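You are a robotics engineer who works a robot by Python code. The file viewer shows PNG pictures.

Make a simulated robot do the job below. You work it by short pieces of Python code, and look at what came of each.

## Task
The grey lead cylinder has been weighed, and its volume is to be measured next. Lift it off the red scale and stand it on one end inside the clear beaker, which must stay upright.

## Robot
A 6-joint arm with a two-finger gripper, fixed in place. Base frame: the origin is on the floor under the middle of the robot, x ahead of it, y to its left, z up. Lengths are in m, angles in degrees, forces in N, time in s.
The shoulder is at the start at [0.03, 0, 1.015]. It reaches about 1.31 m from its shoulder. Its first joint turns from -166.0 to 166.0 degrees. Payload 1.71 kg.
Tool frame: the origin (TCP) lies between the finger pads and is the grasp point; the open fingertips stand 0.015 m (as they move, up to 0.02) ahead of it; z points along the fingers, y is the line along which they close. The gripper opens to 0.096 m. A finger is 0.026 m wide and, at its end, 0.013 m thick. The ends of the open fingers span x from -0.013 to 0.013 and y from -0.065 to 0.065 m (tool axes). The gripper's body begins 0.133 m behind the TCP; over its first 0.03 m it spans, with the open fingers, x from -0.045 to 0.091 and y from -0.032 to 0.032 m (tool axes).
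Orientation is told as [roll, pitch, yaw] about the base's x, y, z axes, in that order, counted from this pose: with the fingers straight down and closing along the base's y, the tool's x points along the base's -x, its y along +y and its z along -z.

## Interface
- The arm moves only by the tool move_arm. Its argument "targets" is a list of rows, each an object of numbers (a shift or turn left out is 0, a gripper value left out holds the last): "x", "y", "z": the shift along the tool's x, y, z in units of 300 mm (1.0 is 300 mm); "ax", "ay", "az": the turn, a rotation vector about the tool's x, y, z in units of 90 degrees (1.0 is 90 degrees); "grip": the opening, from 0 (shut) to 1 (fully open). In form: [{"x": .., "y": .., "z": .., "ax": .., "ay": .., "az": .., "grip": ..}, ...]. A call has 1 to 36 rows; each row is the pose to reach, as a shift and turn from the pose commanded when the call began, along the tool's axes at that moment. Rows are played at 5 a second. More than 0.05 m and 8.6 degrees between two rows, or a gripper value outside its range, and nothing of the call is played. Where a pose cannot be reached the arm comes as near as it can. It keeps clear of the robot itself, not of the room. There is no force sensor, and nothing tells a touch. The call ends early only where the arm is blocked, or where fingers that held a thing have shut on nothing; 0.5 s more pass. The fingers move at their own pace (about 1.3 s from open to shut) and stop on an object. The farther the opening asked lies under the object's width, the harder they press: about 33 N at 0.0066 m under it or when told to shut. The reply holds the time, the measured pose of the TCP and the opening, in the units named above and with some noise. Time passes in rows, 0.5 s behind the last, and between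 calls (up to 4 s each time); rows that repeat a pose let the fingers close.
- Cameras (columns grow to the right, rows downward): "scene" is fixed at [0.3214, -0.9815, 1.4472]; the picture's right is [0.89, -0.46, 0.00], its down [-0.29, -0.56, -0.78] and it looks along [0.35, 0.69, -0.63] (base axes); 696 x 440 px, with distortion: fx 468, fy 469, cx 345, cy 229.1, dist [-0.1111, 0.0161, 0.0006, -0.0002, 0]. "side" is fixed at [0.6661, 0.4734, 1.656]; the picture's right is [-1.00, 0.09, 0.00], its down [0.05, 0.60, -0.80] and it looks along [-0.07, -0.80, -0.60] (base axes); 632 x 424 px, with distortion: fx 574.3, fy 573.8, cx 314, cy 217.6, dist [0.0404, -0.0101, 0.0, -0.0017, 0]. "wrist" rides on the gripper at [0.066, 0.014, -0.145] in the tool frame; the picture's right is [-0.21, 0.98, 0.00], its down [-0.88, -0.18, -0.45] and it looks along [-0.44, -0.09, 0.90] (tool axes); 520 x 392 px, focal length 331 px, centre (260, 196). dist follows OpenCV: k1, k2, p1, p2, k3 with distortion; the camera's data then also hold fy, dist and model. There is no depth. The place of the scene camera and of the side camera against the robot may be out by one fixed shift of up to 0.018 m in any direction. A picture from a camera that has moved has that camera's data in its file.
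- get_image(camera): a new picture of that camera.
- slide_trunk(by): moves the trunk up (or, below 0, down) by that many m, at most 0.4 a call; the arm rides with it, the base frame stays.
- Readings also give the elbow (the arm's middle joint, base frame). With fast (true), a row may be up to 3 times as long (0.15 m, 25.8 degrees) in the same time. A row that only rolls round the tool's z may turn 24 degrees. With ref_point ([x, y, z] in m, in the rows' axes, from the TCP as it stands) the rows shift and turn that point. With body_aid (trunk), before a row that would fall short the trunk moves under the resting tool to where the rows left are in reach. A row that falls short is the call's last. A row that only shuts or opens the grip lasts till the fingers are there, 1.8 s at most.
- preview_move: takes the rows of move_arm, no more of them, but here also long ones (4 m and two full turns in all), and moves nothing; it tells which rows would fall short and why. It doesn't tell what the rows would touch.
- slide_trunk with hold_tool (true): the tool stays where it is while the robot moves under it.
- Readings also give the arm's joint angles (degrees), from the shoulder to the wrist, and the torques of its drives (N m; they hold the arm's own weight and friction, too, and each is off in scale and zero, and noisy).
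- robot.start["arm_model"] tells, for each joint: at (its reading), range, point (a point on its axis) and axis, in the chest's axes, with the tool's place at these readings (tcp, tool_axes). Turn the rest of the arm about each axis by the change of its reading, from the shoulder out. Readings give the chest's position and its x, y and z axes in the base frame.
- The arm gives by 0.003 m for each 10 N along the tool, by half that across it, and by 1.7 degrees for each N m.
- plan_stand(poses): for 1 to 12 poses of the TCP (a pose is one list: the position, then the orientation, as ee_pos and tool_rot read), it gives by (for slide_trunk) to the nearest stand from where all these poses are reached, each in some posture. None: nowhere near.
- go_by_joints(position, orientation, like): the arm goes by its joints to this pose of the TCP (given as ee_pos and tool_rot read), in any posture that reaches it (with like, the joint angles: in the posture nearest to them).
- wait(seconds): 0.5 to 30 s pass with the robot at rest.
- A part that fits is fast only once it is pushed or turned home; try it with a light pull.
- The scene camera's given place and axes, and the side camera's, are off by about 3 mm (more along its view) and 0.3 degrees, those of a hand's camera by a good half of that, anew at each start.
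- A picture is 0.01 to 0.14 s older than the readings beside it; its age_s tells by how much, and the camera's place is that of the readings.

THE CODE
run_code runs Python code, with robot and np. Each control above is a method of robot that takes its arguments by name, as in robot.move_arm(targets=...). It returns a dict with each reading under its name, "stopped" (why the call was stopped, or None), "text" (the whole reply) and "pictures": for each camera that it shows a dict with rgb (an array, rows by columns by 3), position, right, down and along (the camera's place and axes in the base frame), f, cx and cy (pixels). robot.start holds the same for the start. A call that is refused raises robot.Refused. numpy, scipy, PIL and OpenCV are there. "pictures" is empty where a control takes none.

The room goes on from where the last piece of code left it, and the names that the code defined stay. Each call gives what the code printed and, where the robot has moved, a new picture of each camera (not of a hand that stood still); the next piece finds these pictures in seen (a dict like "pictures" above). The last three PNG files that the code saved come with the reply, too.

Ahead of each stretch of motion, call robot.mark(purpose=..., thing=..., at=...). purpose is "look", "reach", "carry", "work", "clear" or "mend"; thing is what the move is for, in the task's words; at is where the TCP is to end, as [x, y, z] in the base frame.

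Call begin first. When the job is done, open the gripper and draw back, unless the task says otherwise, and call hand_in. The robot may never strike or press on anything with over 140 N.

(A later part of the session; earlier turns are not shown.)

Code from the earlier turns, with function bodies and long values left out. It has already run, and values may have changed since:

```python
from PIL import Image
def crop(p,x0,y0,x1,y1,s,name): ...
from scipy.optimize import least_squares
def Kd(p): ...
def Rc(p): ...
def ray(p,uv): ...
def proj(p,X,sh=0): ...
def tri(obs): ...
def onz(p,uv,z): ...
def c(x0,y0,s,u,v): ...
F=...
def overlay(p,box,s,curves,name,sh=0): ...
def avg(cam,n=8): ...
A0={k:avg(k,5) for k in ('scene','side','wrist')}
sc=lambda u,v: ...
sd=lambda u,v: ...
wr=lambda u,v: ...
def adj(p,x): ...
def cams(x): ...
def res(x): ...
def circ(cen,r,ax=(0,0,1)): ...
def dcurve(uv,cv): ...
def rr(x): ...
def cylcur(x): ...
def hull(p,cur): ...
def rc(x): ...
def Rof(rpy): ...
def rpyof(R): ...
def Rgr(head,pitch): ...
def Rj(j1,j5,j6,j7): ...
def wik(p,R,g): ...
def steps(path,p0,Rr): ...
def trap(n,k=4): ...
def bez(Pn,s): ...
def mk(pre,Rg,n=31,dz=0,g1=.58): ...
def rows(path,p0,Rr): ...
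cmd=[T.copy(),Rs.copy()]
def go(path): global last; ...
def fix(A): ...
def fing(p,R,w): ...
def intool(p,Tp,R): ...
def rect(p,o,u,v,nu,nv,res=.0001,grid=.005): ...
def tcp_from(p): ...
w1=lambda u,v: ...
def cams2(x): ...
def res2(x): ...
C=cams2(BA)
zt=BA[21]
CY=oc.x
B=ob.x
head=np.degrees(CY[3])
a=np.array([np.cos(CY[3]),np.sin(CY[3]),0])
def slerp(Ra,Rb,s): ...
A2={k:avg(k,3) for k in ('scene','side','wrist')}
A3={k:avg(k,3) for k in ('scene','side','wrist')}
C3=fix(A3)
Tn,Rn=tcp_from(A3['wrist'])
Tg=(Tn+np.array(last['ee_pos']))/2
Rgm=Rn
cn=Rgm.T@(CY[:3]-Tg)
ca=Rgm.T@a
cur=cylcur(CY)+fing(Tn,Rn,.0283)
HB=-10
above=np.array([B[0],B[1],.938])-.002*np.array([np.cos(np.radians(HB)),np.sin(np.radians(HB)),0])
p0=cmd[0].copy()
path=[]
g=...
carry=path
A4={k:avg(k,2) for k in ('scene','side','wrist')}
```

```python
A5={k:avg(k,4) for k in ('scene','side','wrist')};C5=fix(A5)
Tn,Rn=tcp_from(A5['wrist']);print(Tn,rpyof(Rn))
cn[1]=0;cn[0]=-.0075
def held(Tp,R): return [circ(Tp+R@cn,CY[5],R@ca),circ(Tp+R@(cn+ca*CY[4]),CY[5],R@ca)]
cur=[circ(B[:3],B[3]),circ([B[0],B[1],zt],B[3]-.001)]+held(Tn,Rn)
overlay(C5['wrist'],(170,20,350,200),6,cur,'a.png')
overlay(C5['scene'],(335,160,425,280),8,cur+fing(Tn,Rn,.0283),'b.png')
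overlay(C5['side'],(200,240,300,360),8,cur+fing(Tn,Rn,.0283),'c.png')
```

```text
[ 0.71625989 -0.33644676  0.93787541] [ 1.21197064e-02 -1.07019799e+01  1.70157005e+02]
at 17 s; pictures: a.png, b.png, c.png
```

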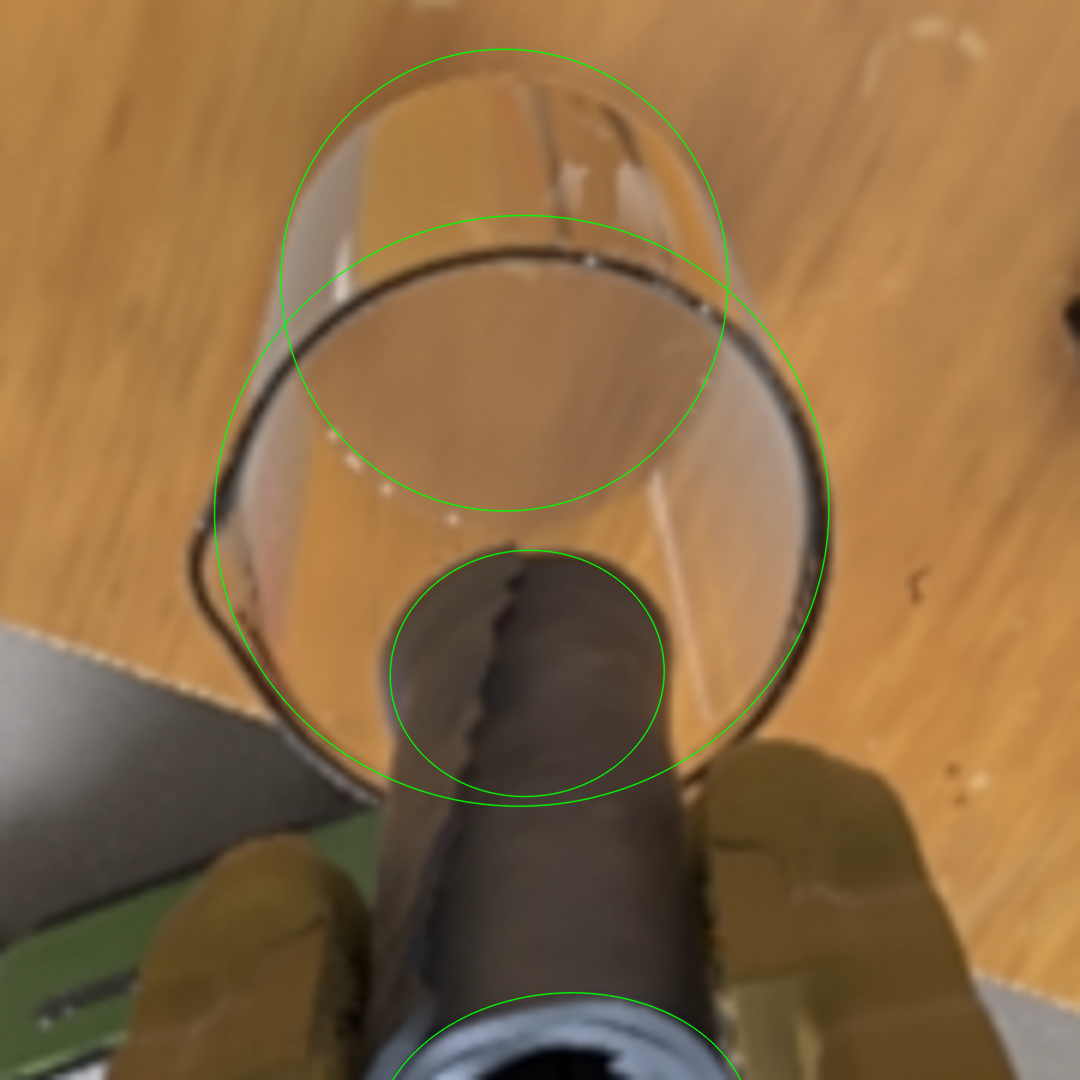

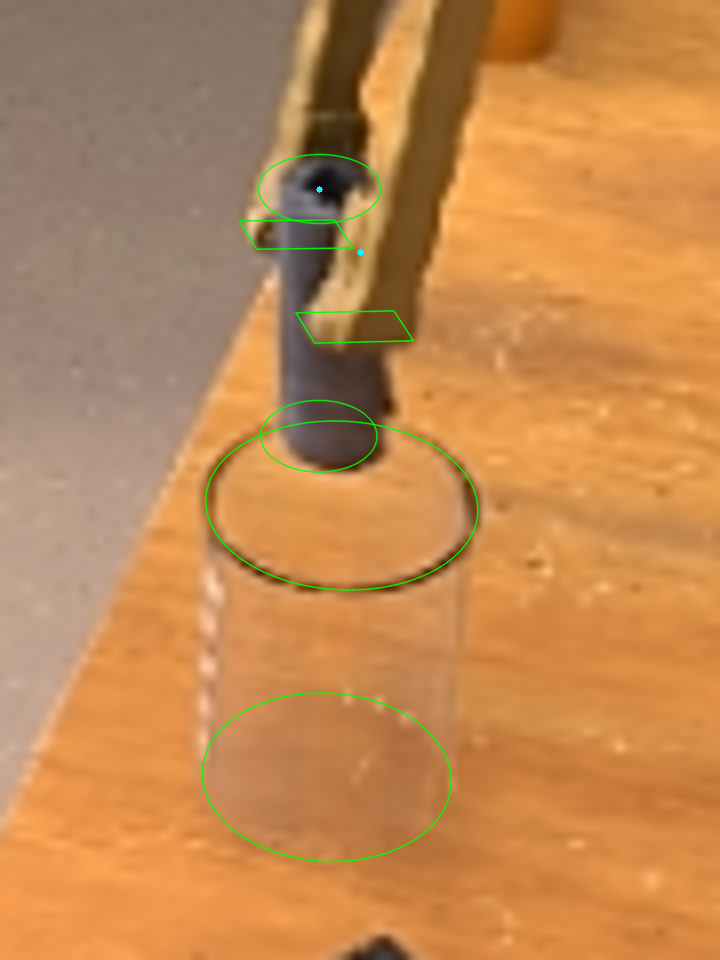

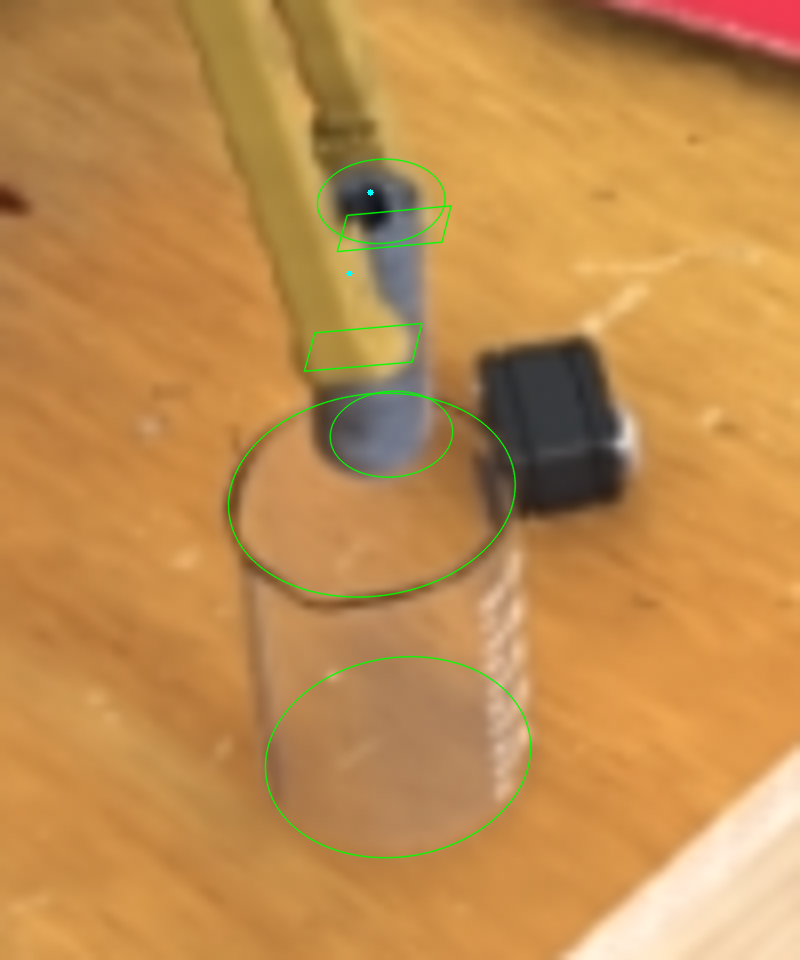

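```python
from scipy.ndimage import map_coordinates
def fitrim(p,z,c0,angs):
    g=p['rgb'].astype(float).mean(2);pts=[];cen=np.array(c0,float)
    for it in range(3):
        pts=[];ed=[]
        for an in np.radians(angs):
            rs=np.arange(.030,.039,.00005);X=np.c_[cen[0]+rs*np.cos(an),cen[1]+rs*np.sin(an),rs*0+z];uv=proj(p,X)
            v=map_coordinates(g,[uv[:,1],uv[:,0]],order=3);i=np.argmin(v);pts.append(X[i,:2])
            d=np.gradient(v);ed.append([rs[np.argmin(d)],rs[np.argmax(d)]])
        pts=np.array(pts);o=least_squares(lambda x:np.linalg.norm(pts-x[:2],axis=1)-x[2],[*cen,.034],loss='soft_l1',f_scale=.0003);cen=o.x[:2]
    return o.x,np.round(o.fun*1000,1),np.median(ed,0)
print(fitrim(A5['wrist'],.8512,[B[0]-.003,B[1]],list(range(-145,55,10))+[110,115]))
ah=np.array([np.cos(np.radians(HB)),np.sin(np.radians(HB)),0]);lh=np.array([-ah[1],ah[0],0])
x,_,_=fitrim(A5['wrist'],.8512,[B[0]-.003,B[1]],list(range(-145,55,10))+[110,115])
d=np.r_[x[:2],.8512]-Tn;print('rim rel TCP: ahead,left',d@ah,d@lh)
o0=np.r_[x[:2],.8512]+ah*.05+lh*.05
Image.fromarray(rect(A5['wrist'],o0,-lh,-ah,1000,1000)).save('a.png')
Wt=intool(A5['wrist'],Tn,Rn)
Image.fromarray(rect(intool(A4['wrist'],*tcp_from(A4['wrist'])),[.007,-.05,.03],[0,1,0],[0,0,-1],1000,900)).save('b.png')
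im=np.hstack([rect(C5[n],np.r_[B[:2],.99]-ah*.05,ah,[0,0,-1],500,1250,res=.0002,grid=.01) for n in('scene','side')]);Image.fromarray(im).save('c.png')
```

```text
(array([ 0.71650122, -0.33760811,  0.03448501]), array([ 0.1,  0. , -0.1, -0.1, -0.2, -0.1,  0.1,  0.2,  0.3, -0.6,  0.2,
        0.2,  0. ,  0.1,  0. ,  0. ,  0. , -0.1, -0.1, -0.1, -0.1,  3. ]), array([0.03375 , 0.035175]))
rim rel TCP: ahead,left 0.00043933755833961693 -0.0011018062030315428
at 17 s; pictures: a.png, b.png, c.png
```

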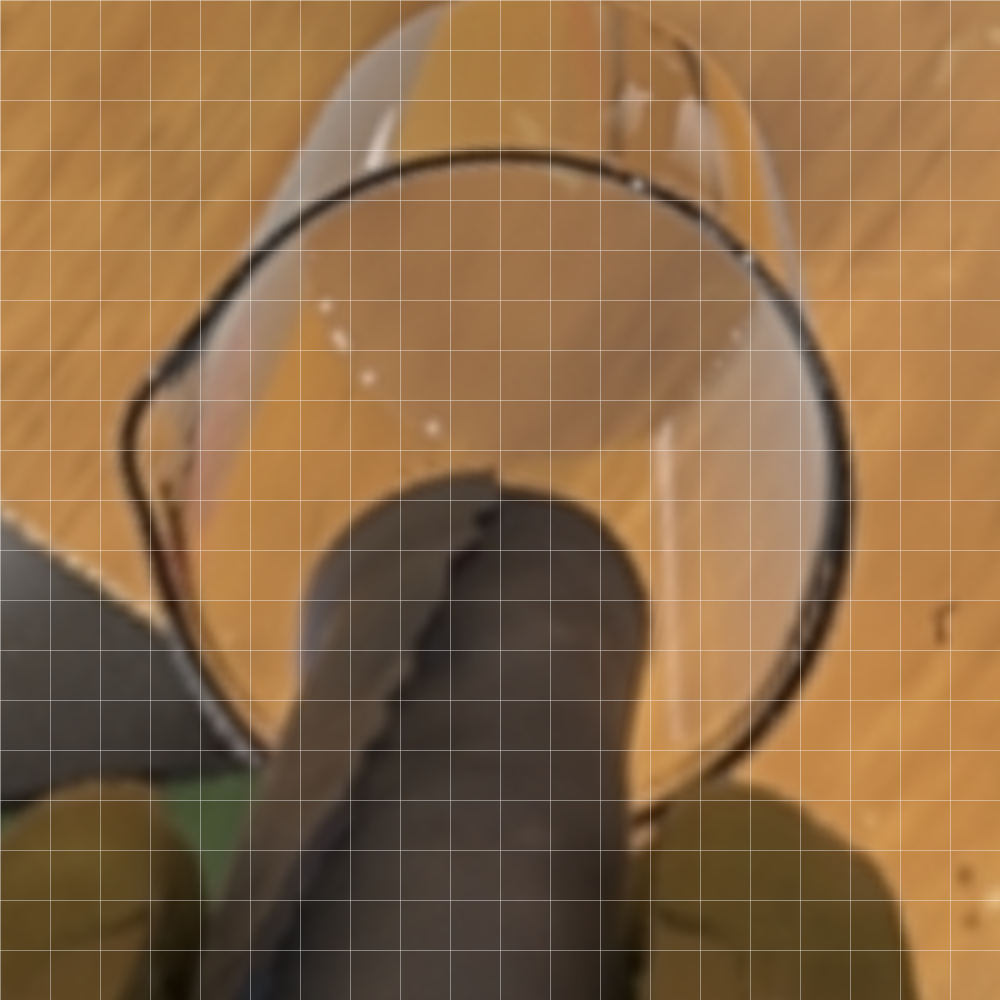

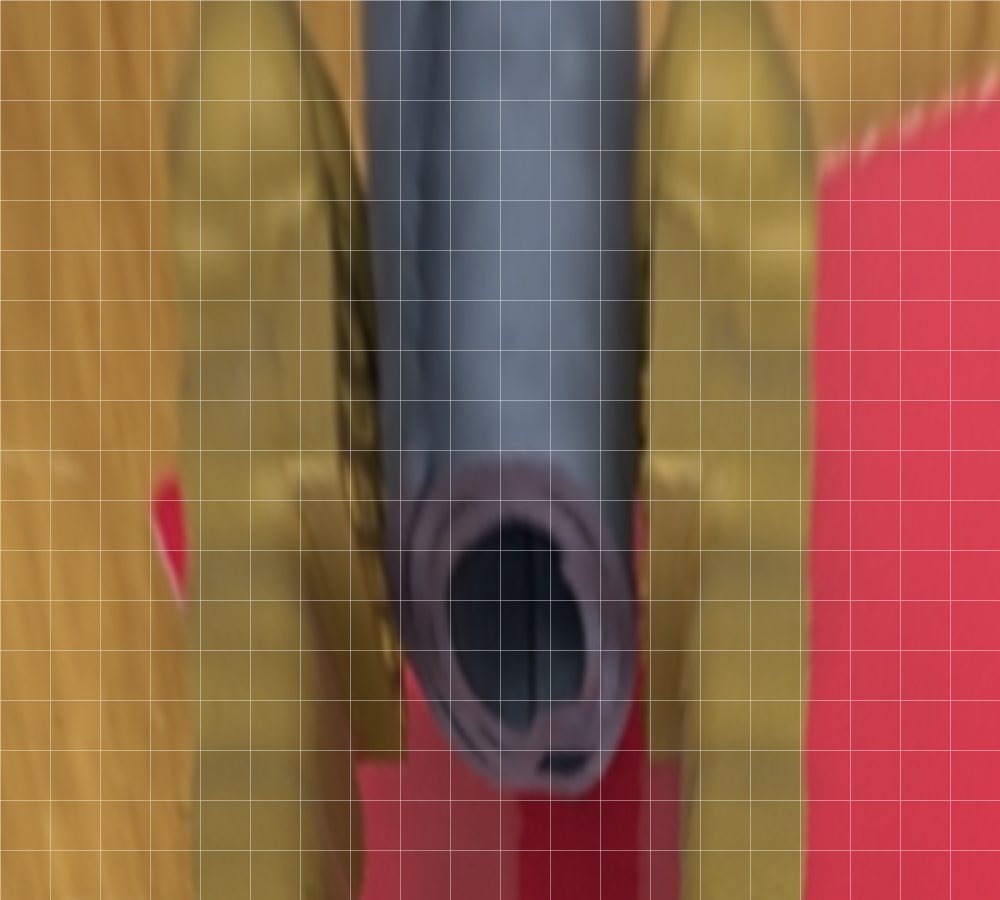

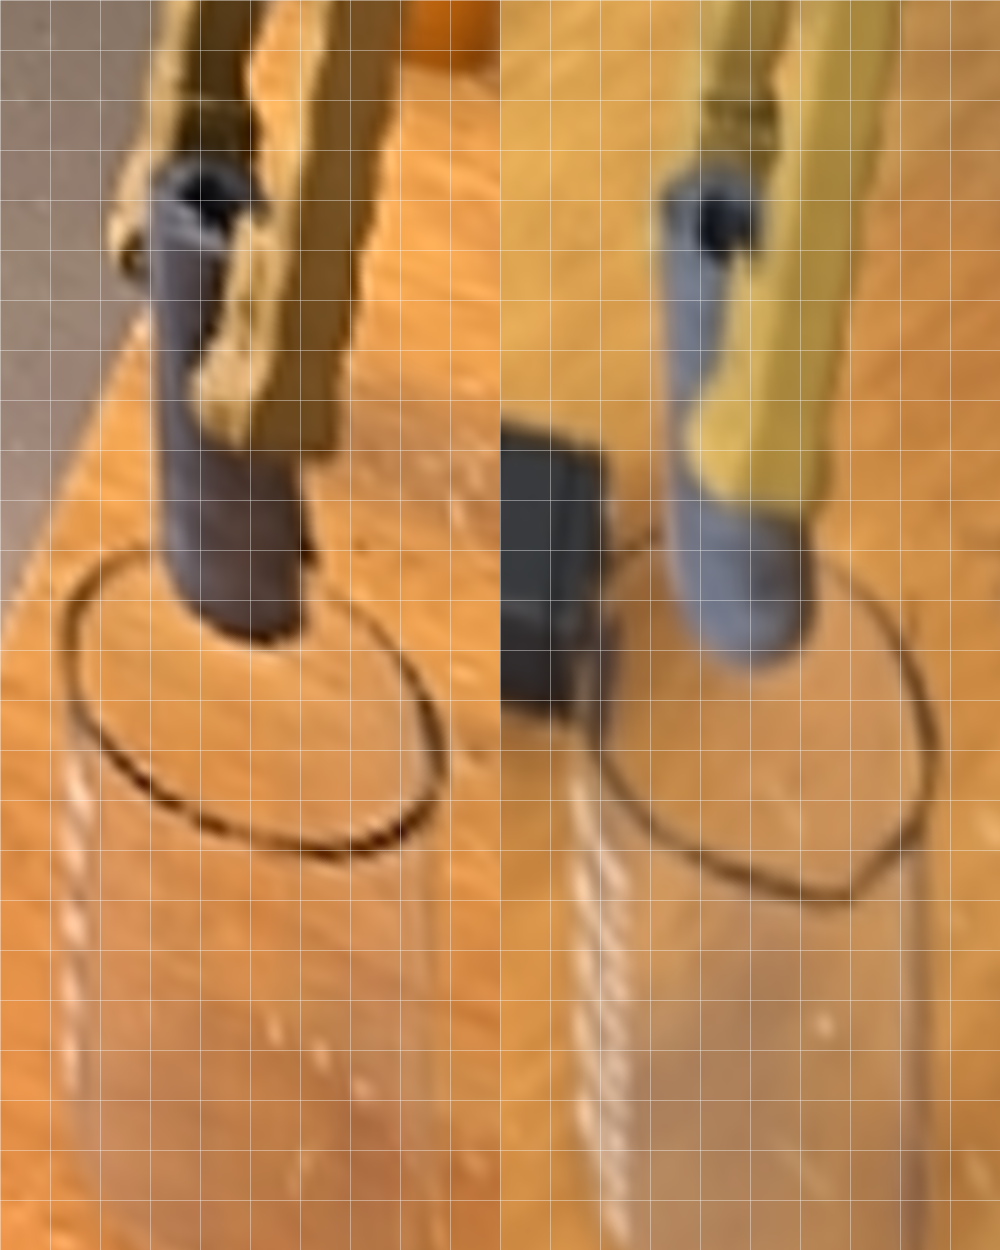

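```python
ims=[]
for A in (A0,A2,A4):
    ims.append(rect(intool(A['wrist'],*tcp_from(A['wrist'])),[.008,-.075,.035],[0,1,0],[0,0,-1],1500,650))
Image.fromarray(np.vstack(ims[:2])).save('a.png');Image.fromarray(ims[2]).save('b.png')
Tq,Rq=tcp_from(A4['wrist'])
Image.fromarray(rect(intool(fix(A4)['scene'],Tq,Rq),[.008,-.05,.08],[0,1,0],[0,0,-1],1000,1300)).save('c.png')
```

```text
at 17 s; pictures: a.png, b.png, c.png
```

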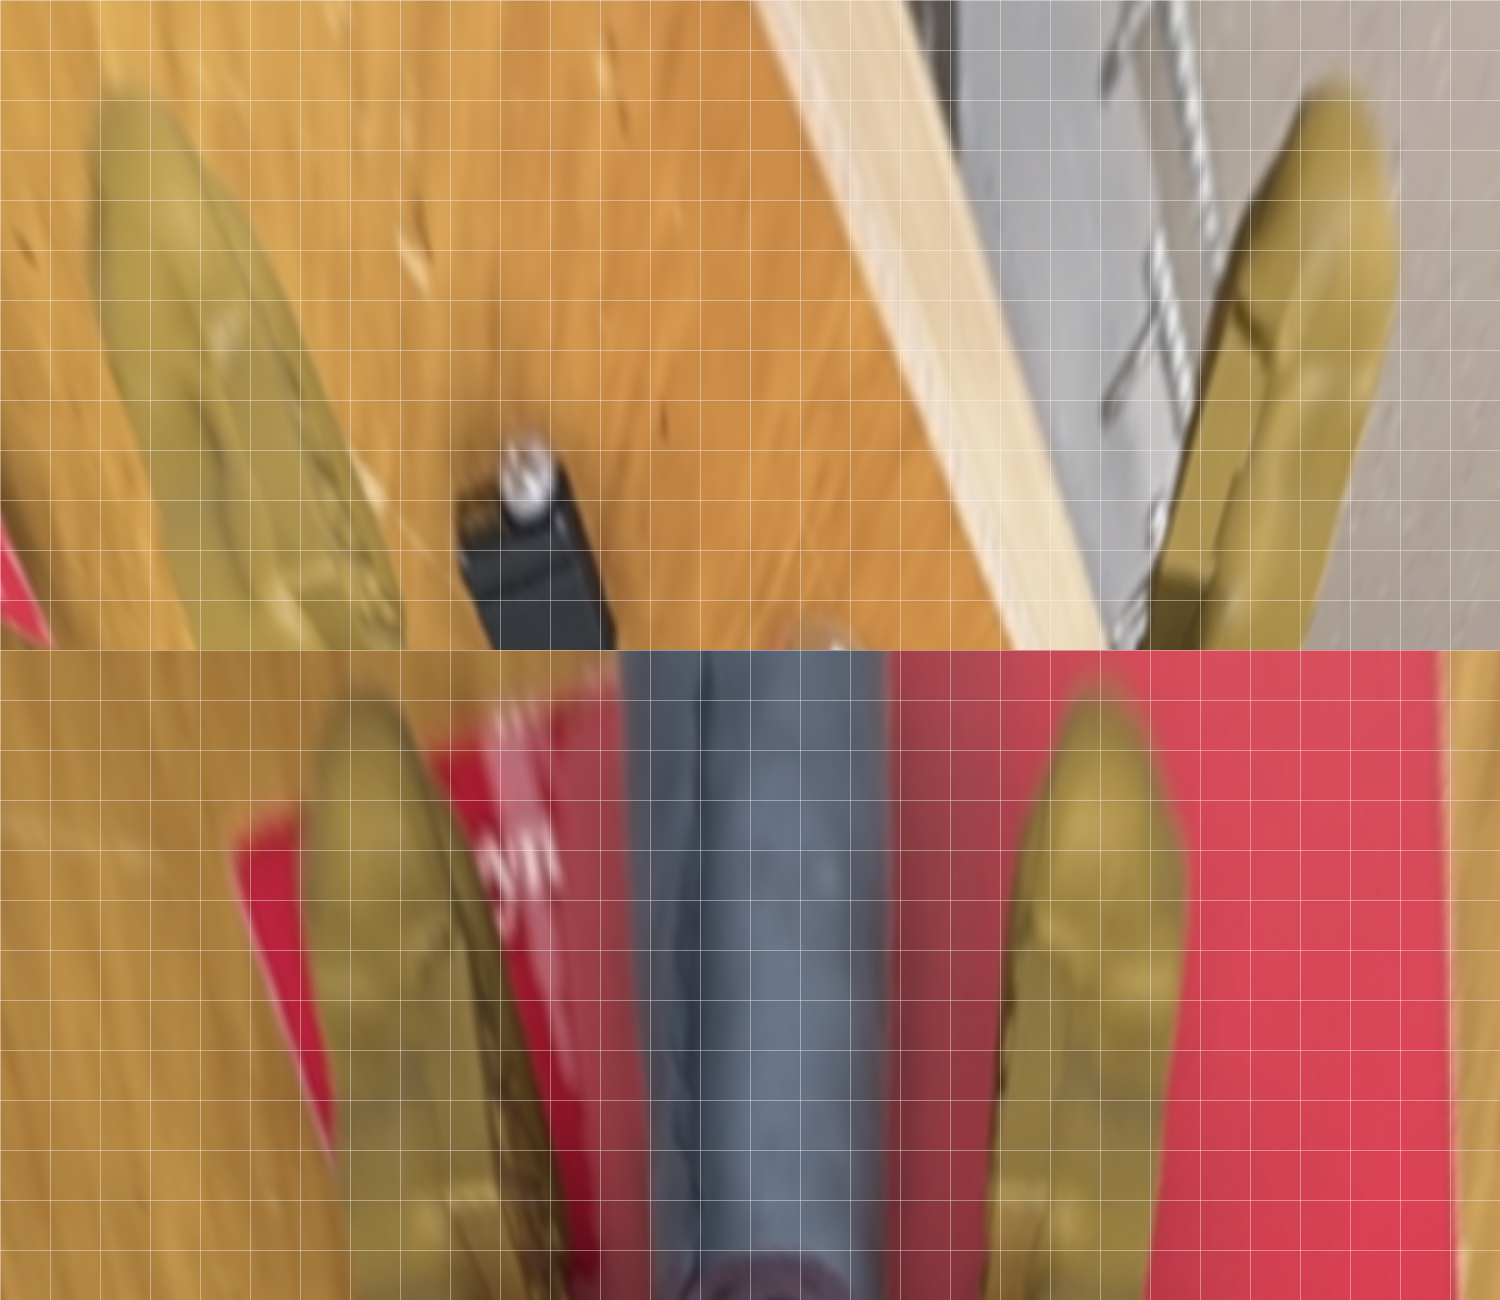

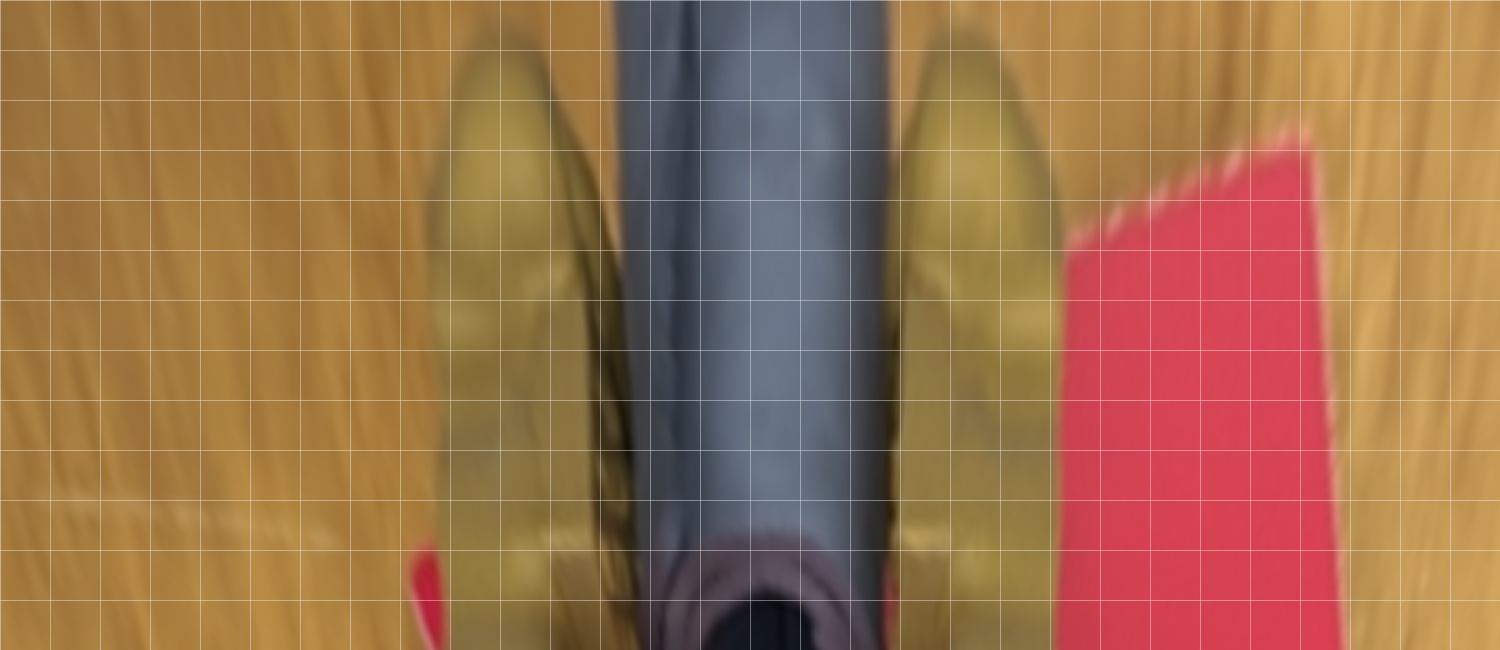

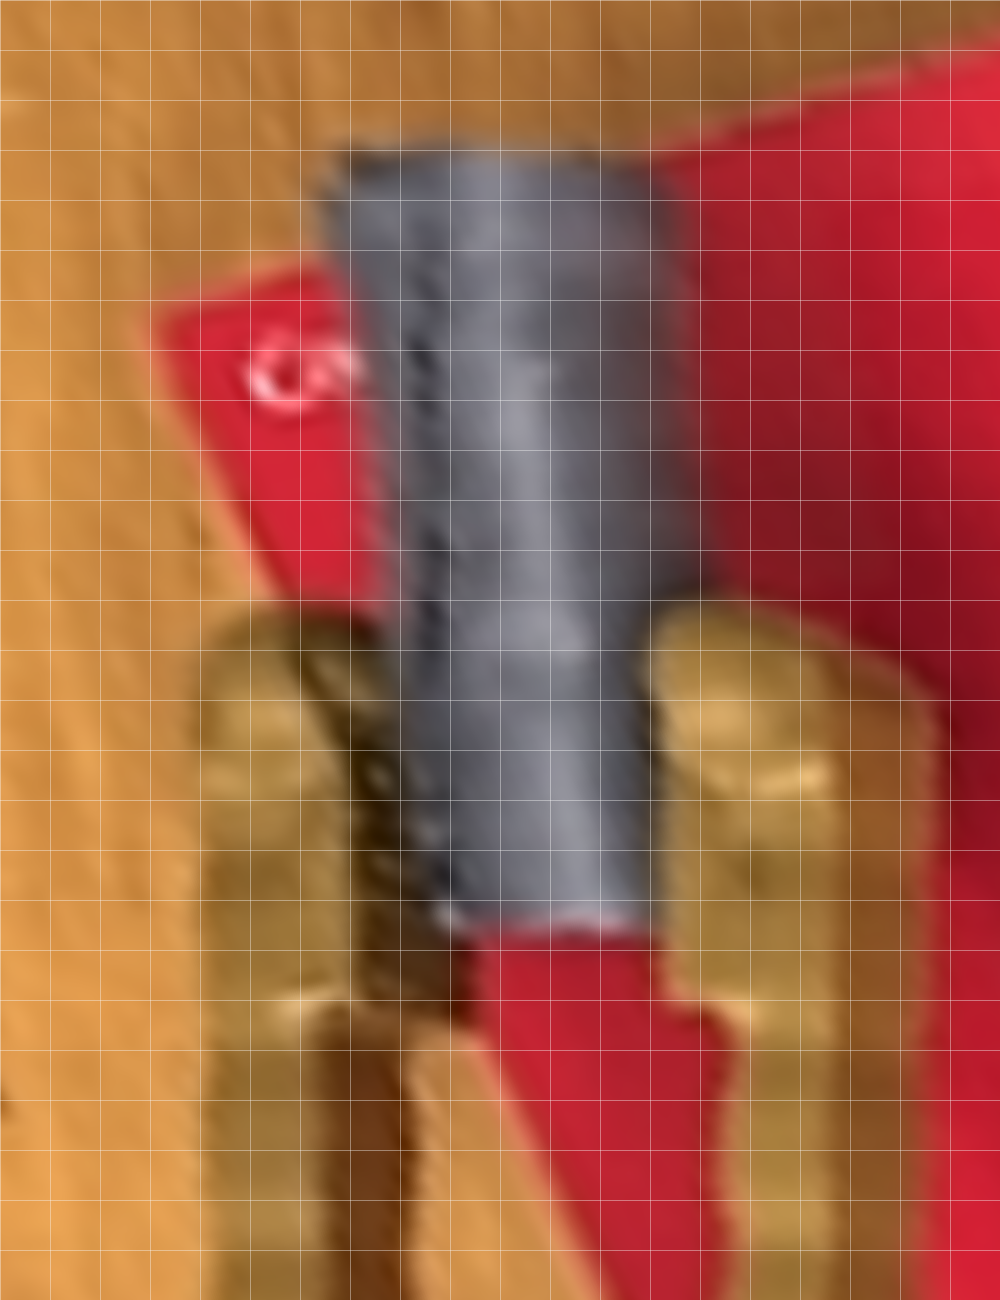

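```python
ex=np.cross([0,1,0],ca);ex/=np.linalg.norm(ex);ey=np.array([0,1.,0])
ims=[rect(intool(A['wrist'],*tcp_from(A['wrist'])),cn+ex*.02-ey*.02,ey,-ex,600,600,res=.04/600) for A in (A4,A5)]
Image.fromarray(np.hstack(ims)).save('a.png')
ims=[]
for n in('scene','side'):
    v=Tn-C5[n]['position'];v[2]=0;v/=np.linalg.norm(v);u=np.array([v[1],-v[0],0])
    ims.append(rect(C5[n],np.r_[B[:2],.97]-u*.045,u,[0,0,-1],600,1300,res=.00015,grid=.015))
Image.fromarray(np.hstack(ims)).save('b.png')
```

```text
at 17 s; pictures: a.png, b.png
```

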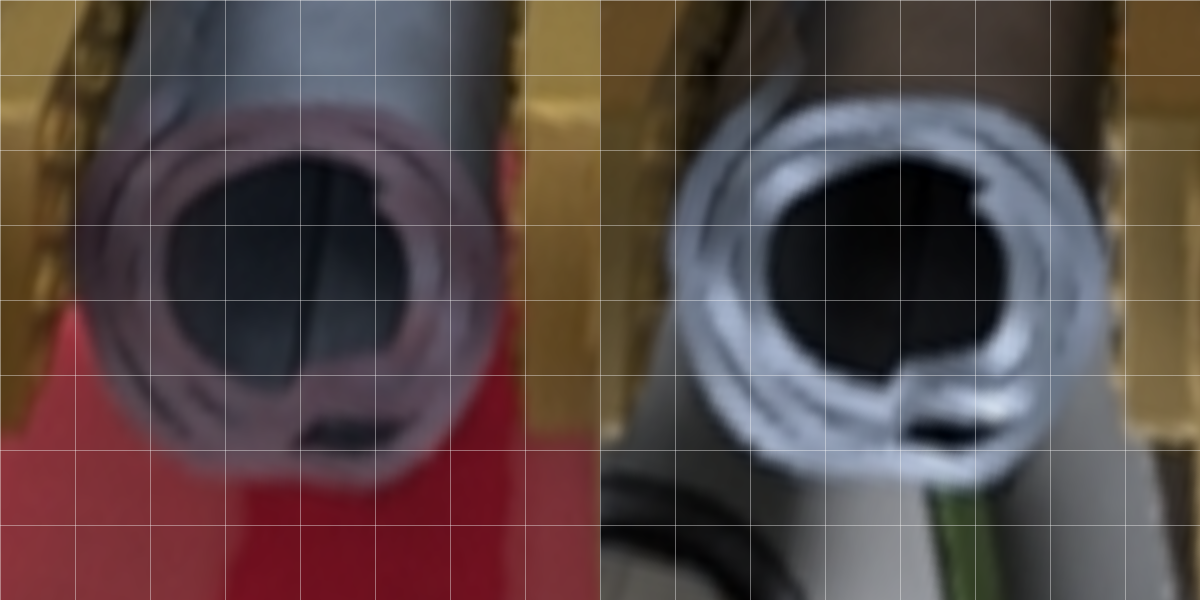

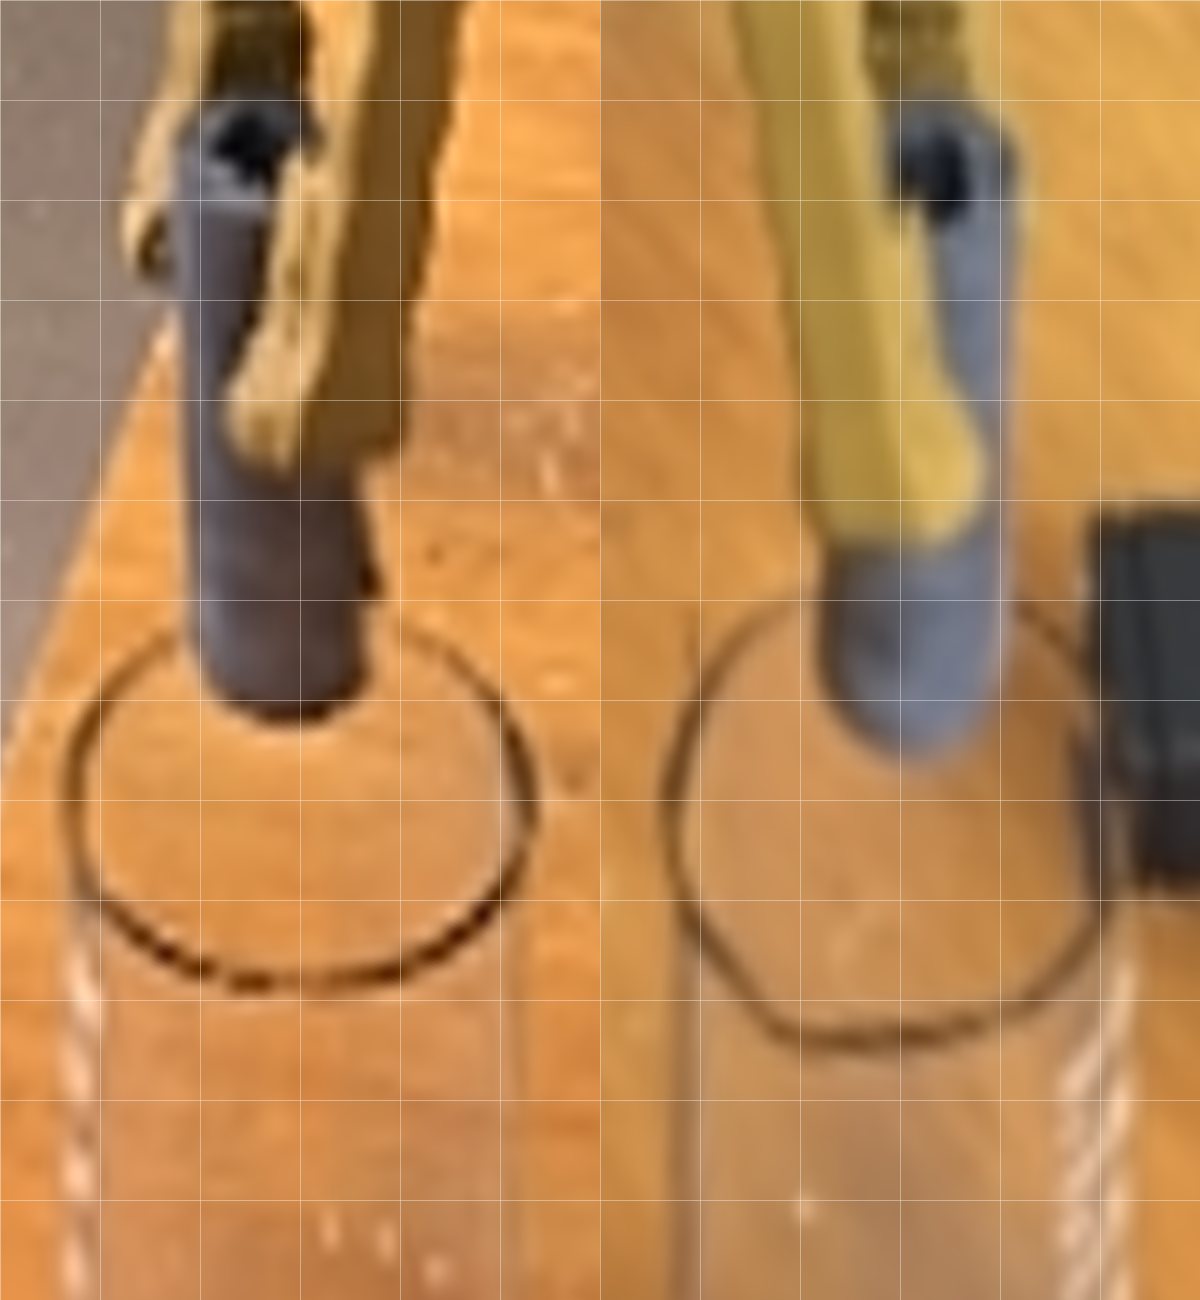

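```python
H2=-5;ah=np.array([np.cos(np.radians(H2)),np.sin(np.radians(H2)),0]);lh=np.array([-ah[1],ah[0],0])
Rset=Rgr(H2,104);Pset=np.array([.822,-.362,.8205])
p0,Ra=cmd[0].copy(),cmd[1].copy();pe=Pset+[0,0,.007]
path=[(bez([p0,[.79,-.354,.945],[pe[0],pe[1],.93],pe],s),slerp(Ra,Rset,min(1,s*1.3)),0.) for s in trap(14,4)]
for p,R,g in path:
    b=p+R@(cn+ca*CY[4]);print(np.round(b,3),round(np.linalg.norm(b[:2]-B[:2]),3))
print(robot.preview_move(targets=rows(path,*cmd))['text'])
robot.mark(purpose='carry',thing='grey lead cylinder',at=[float(v) for v in Pset])
go(path)
A6={k:avg(k,3) for k in ('scene','side','wrist')};C6=fix(A6)
Tn,Rn=tcp_from(A6['wrist']);print(Tn,rpyof(Rn))
Tm=(Tn+np.array(last['ee_pos'])+cmd[0])/3
b=Tm+Rn@(cn+ca*CY[4]);print(b)
cur=held(Tm,Rn)+fing(Tm,Rn,.0283)
for n,f in(('scene','a.png'),('side','b.png')):
    u,v=proj(C6[n],b)[0].astype(int);overlay(C6[n],(u-40,v-65,u+40,v+25),10,cur,f)
```

```text
[ 0.719 -0.339  0.874] 0.0
[ 0.729 -0.341  0.874] 0.009
[ 0.741 -0.344  0.875] 0.022
[ 0.757 -0.347  0.874] 0.038
[ 0.77  -0.35   0.871] 0.052
[ 0.782 -0.353  0.867] 0.064
[ 0.792 -0.356  0.859] 0.074
[ 0.8   -0.357  0.849] 0.082
[ 0.806 -0.359  0.836] 0.089
[ 0.81 -0.36  0.82] 0.093
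[ 0.814 -0.361  0.8  ] 0.097
[ 0.815 -0.361  0.783] 0.098
[ 0.815 -0.361  0.77 ] 0.098
[ 0.816 -0.361  0.763] 0.098
every row is in reach
steps (np.float64(0.02015899904132514), np.float64(0.6890546030806808))
time: 20.2
ee_pos: [0.8224, -0.3611, 0.8282]
tool_rot: [-0.1, -13.5, 175.1]
gripper_width: 0.0283
joint angles: [23.7, 54.3, 0.0, 118.5, -3.9, 102.0, 160.8]
joint torques: [-1.77, -36.05, 0.83, -23.23, -0.08, 0.35, 0.23]
elbow: [0.401, -0.1662, 1.3072]
joints allow a turn about the tool's z of: [10.0, -330.0]
trunk travel left (down, up): [-0.182, 0.208]
chest position: [0.017, -0.0006, 1.0148]
chest axes: [[0.9999, 0.0, -0.0159], [0.0, 1.0, 0.0001], [0.0159, -0.0001, 0.9999]] None
err [0.0004 0.0009 0.0007] [ 0.05 -0.51  0.08]
[ 0.82107779 -0.3605138   0.82804082] [ 4.27390265e-03 -1.35747998e+01  1.75063801e+02]
[ 0.81582652 -0.36074428  0.76349683]
at 20 s; pictures: scene, wrist, side, a.png, b.png
```

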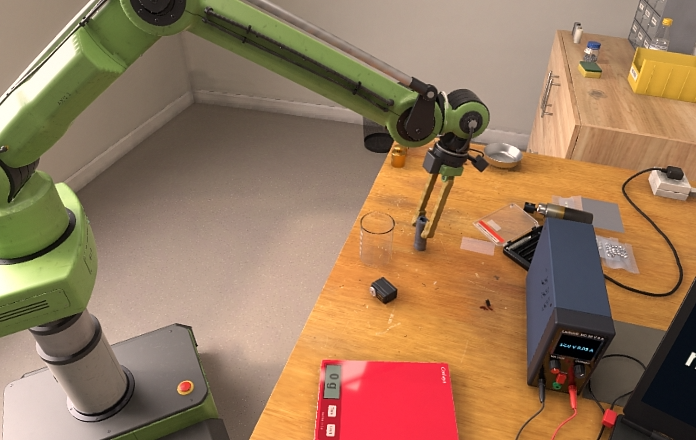

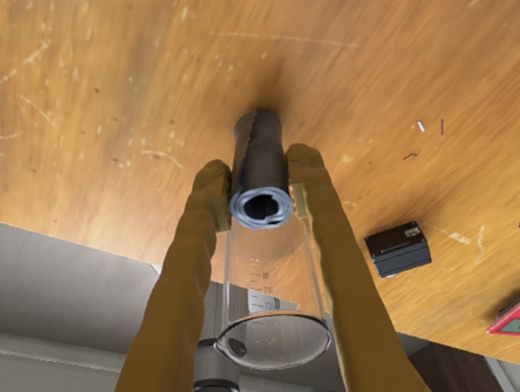

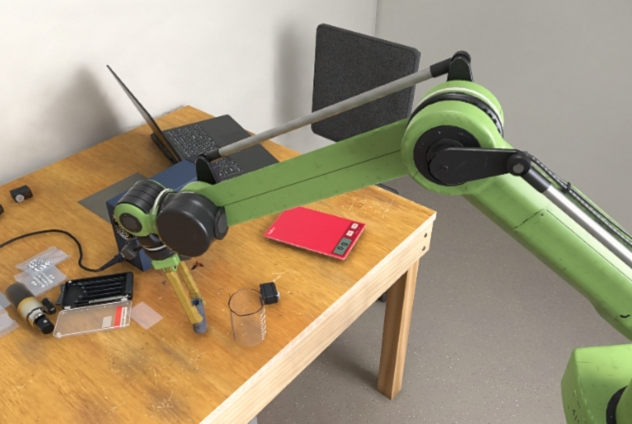

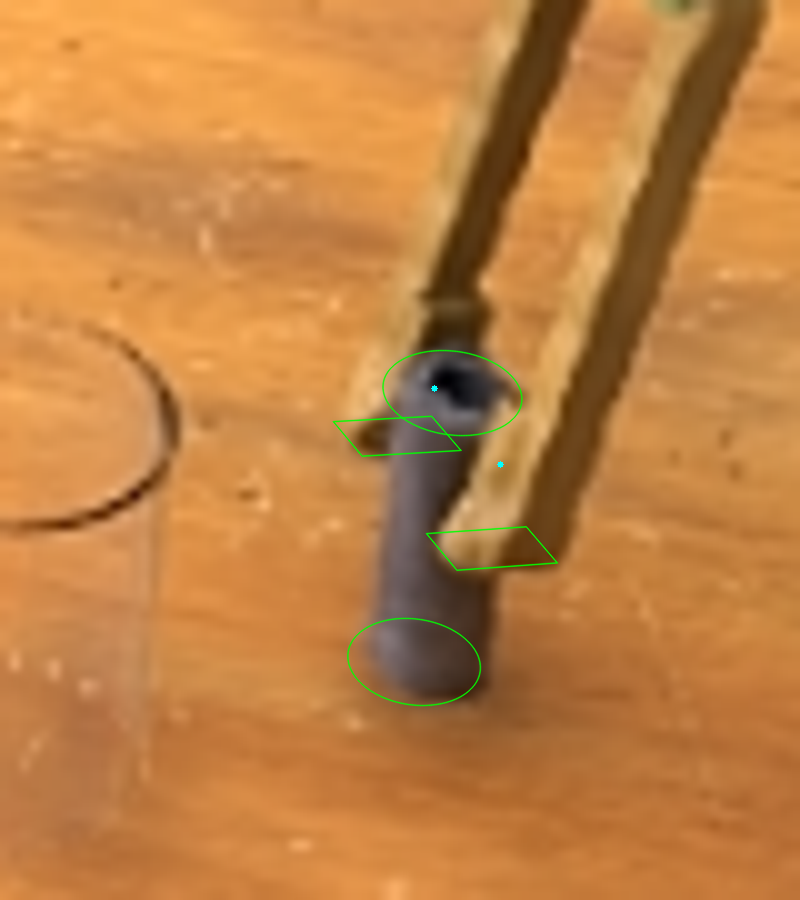

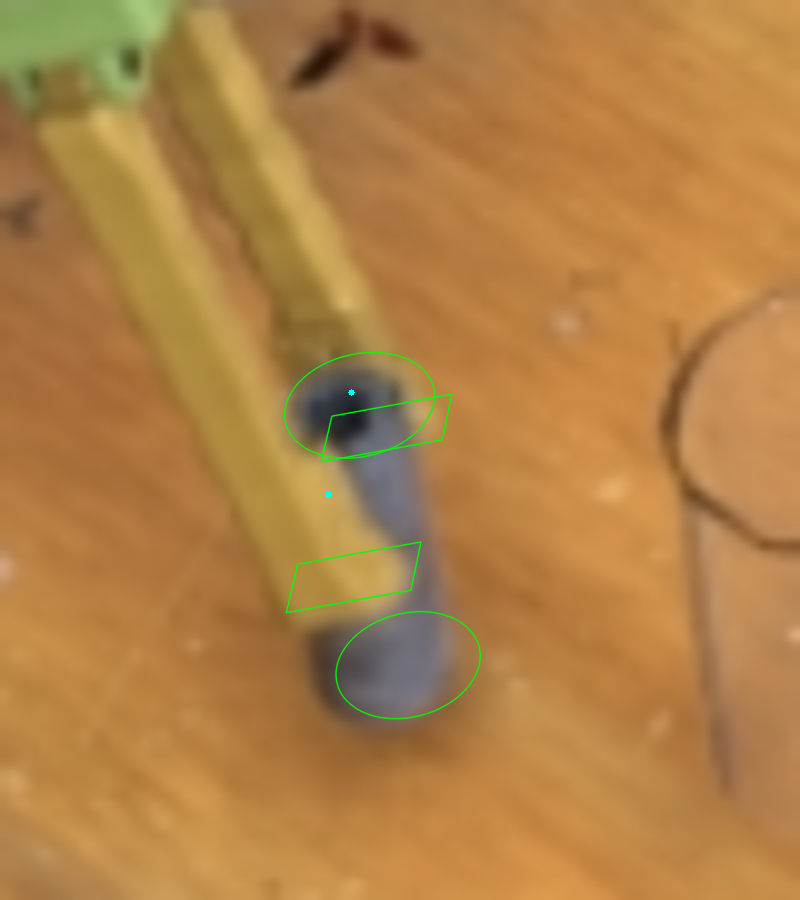

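```python
print(tri([(A6['wrist'],np.array([421.,126.])),(C['wrist'],F['t5']['wrist']),(C['scene'],F['t5']['scene']),(C['side'],F['t5']['side'])]))
p0=cmd[0].copy()
go([(p0-[0,0,d],cmd[1],0.) for d in(.003,.0055,.007,.008)])
A7={k:avg(k,3) for k in ('scene','side','wrist')};C7=fix(A7)
Tn,Rn=tcp_from(A7['wrist']);print(Tn,rpyof(Rn))
def pair(As,n,box,s):
    x0,y0,x1,y1=box
    return np.hstack([np.array(Image.fromarray(A[n]['rgb'][y0:y1,x0:x1]).resize(((x1-x0)*s,(y1-y0)*s),Image.BICUBIC)) for A in As])
Image.fromarray(pair([A6,A7],'scene',(390,190,460,270),10)).save('a.png')
Image.fromarray(pair([A6,A7],'wrist',(190,70,330,240),5)).save('b.png')
```

```text
(array([ 0.78682492, -0.46469093,  0.75956558]), [array([ 0.3, -3.7]), array([-0. , -0.1]), array([-0.6, -0.6]), array([ 0.6, -0.4])])
steps (np.float64(0.0030000000000000027), np.float64(0.0))
time: 21.1
ee_pos: [0.822, -0.36, 0.8229]
tool_rot: [-0.2, -13.6, 175.1]
gripper_width: 0.0283
joint angles: [23.7, 54.6, 0.0, 118.8, -3.9, 102.1, 160.8]
joint torques: [-0.99, -32.78, 1.24, -18.98, 0.25, -0.77, 0.11]
elbow: [0.4045, -0.1638, 1.3015]
joints allow a turn about the tool's z of: [10.0, -330.0]
trunk travel left (down, up): [-0.182, 0.208]
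chest position: [0.0166, -0.0004, 1.0149]
chest axes: [[0.9999, 0.0, -0.0155], [0.0, 1.0, -0.0001], [0.0155, 0.0001, 0.9999]] None
err [0.     0.002  0.0034] [ 0.16 -0.42  0.05]
[ 0.82131597 -0.3591207   0.82370511] [-5.86280934e-02 -1.36035418e+01  1.75105641e+02]
at 21 s; pictures: scene, wrist, side, a.png, b.png
```

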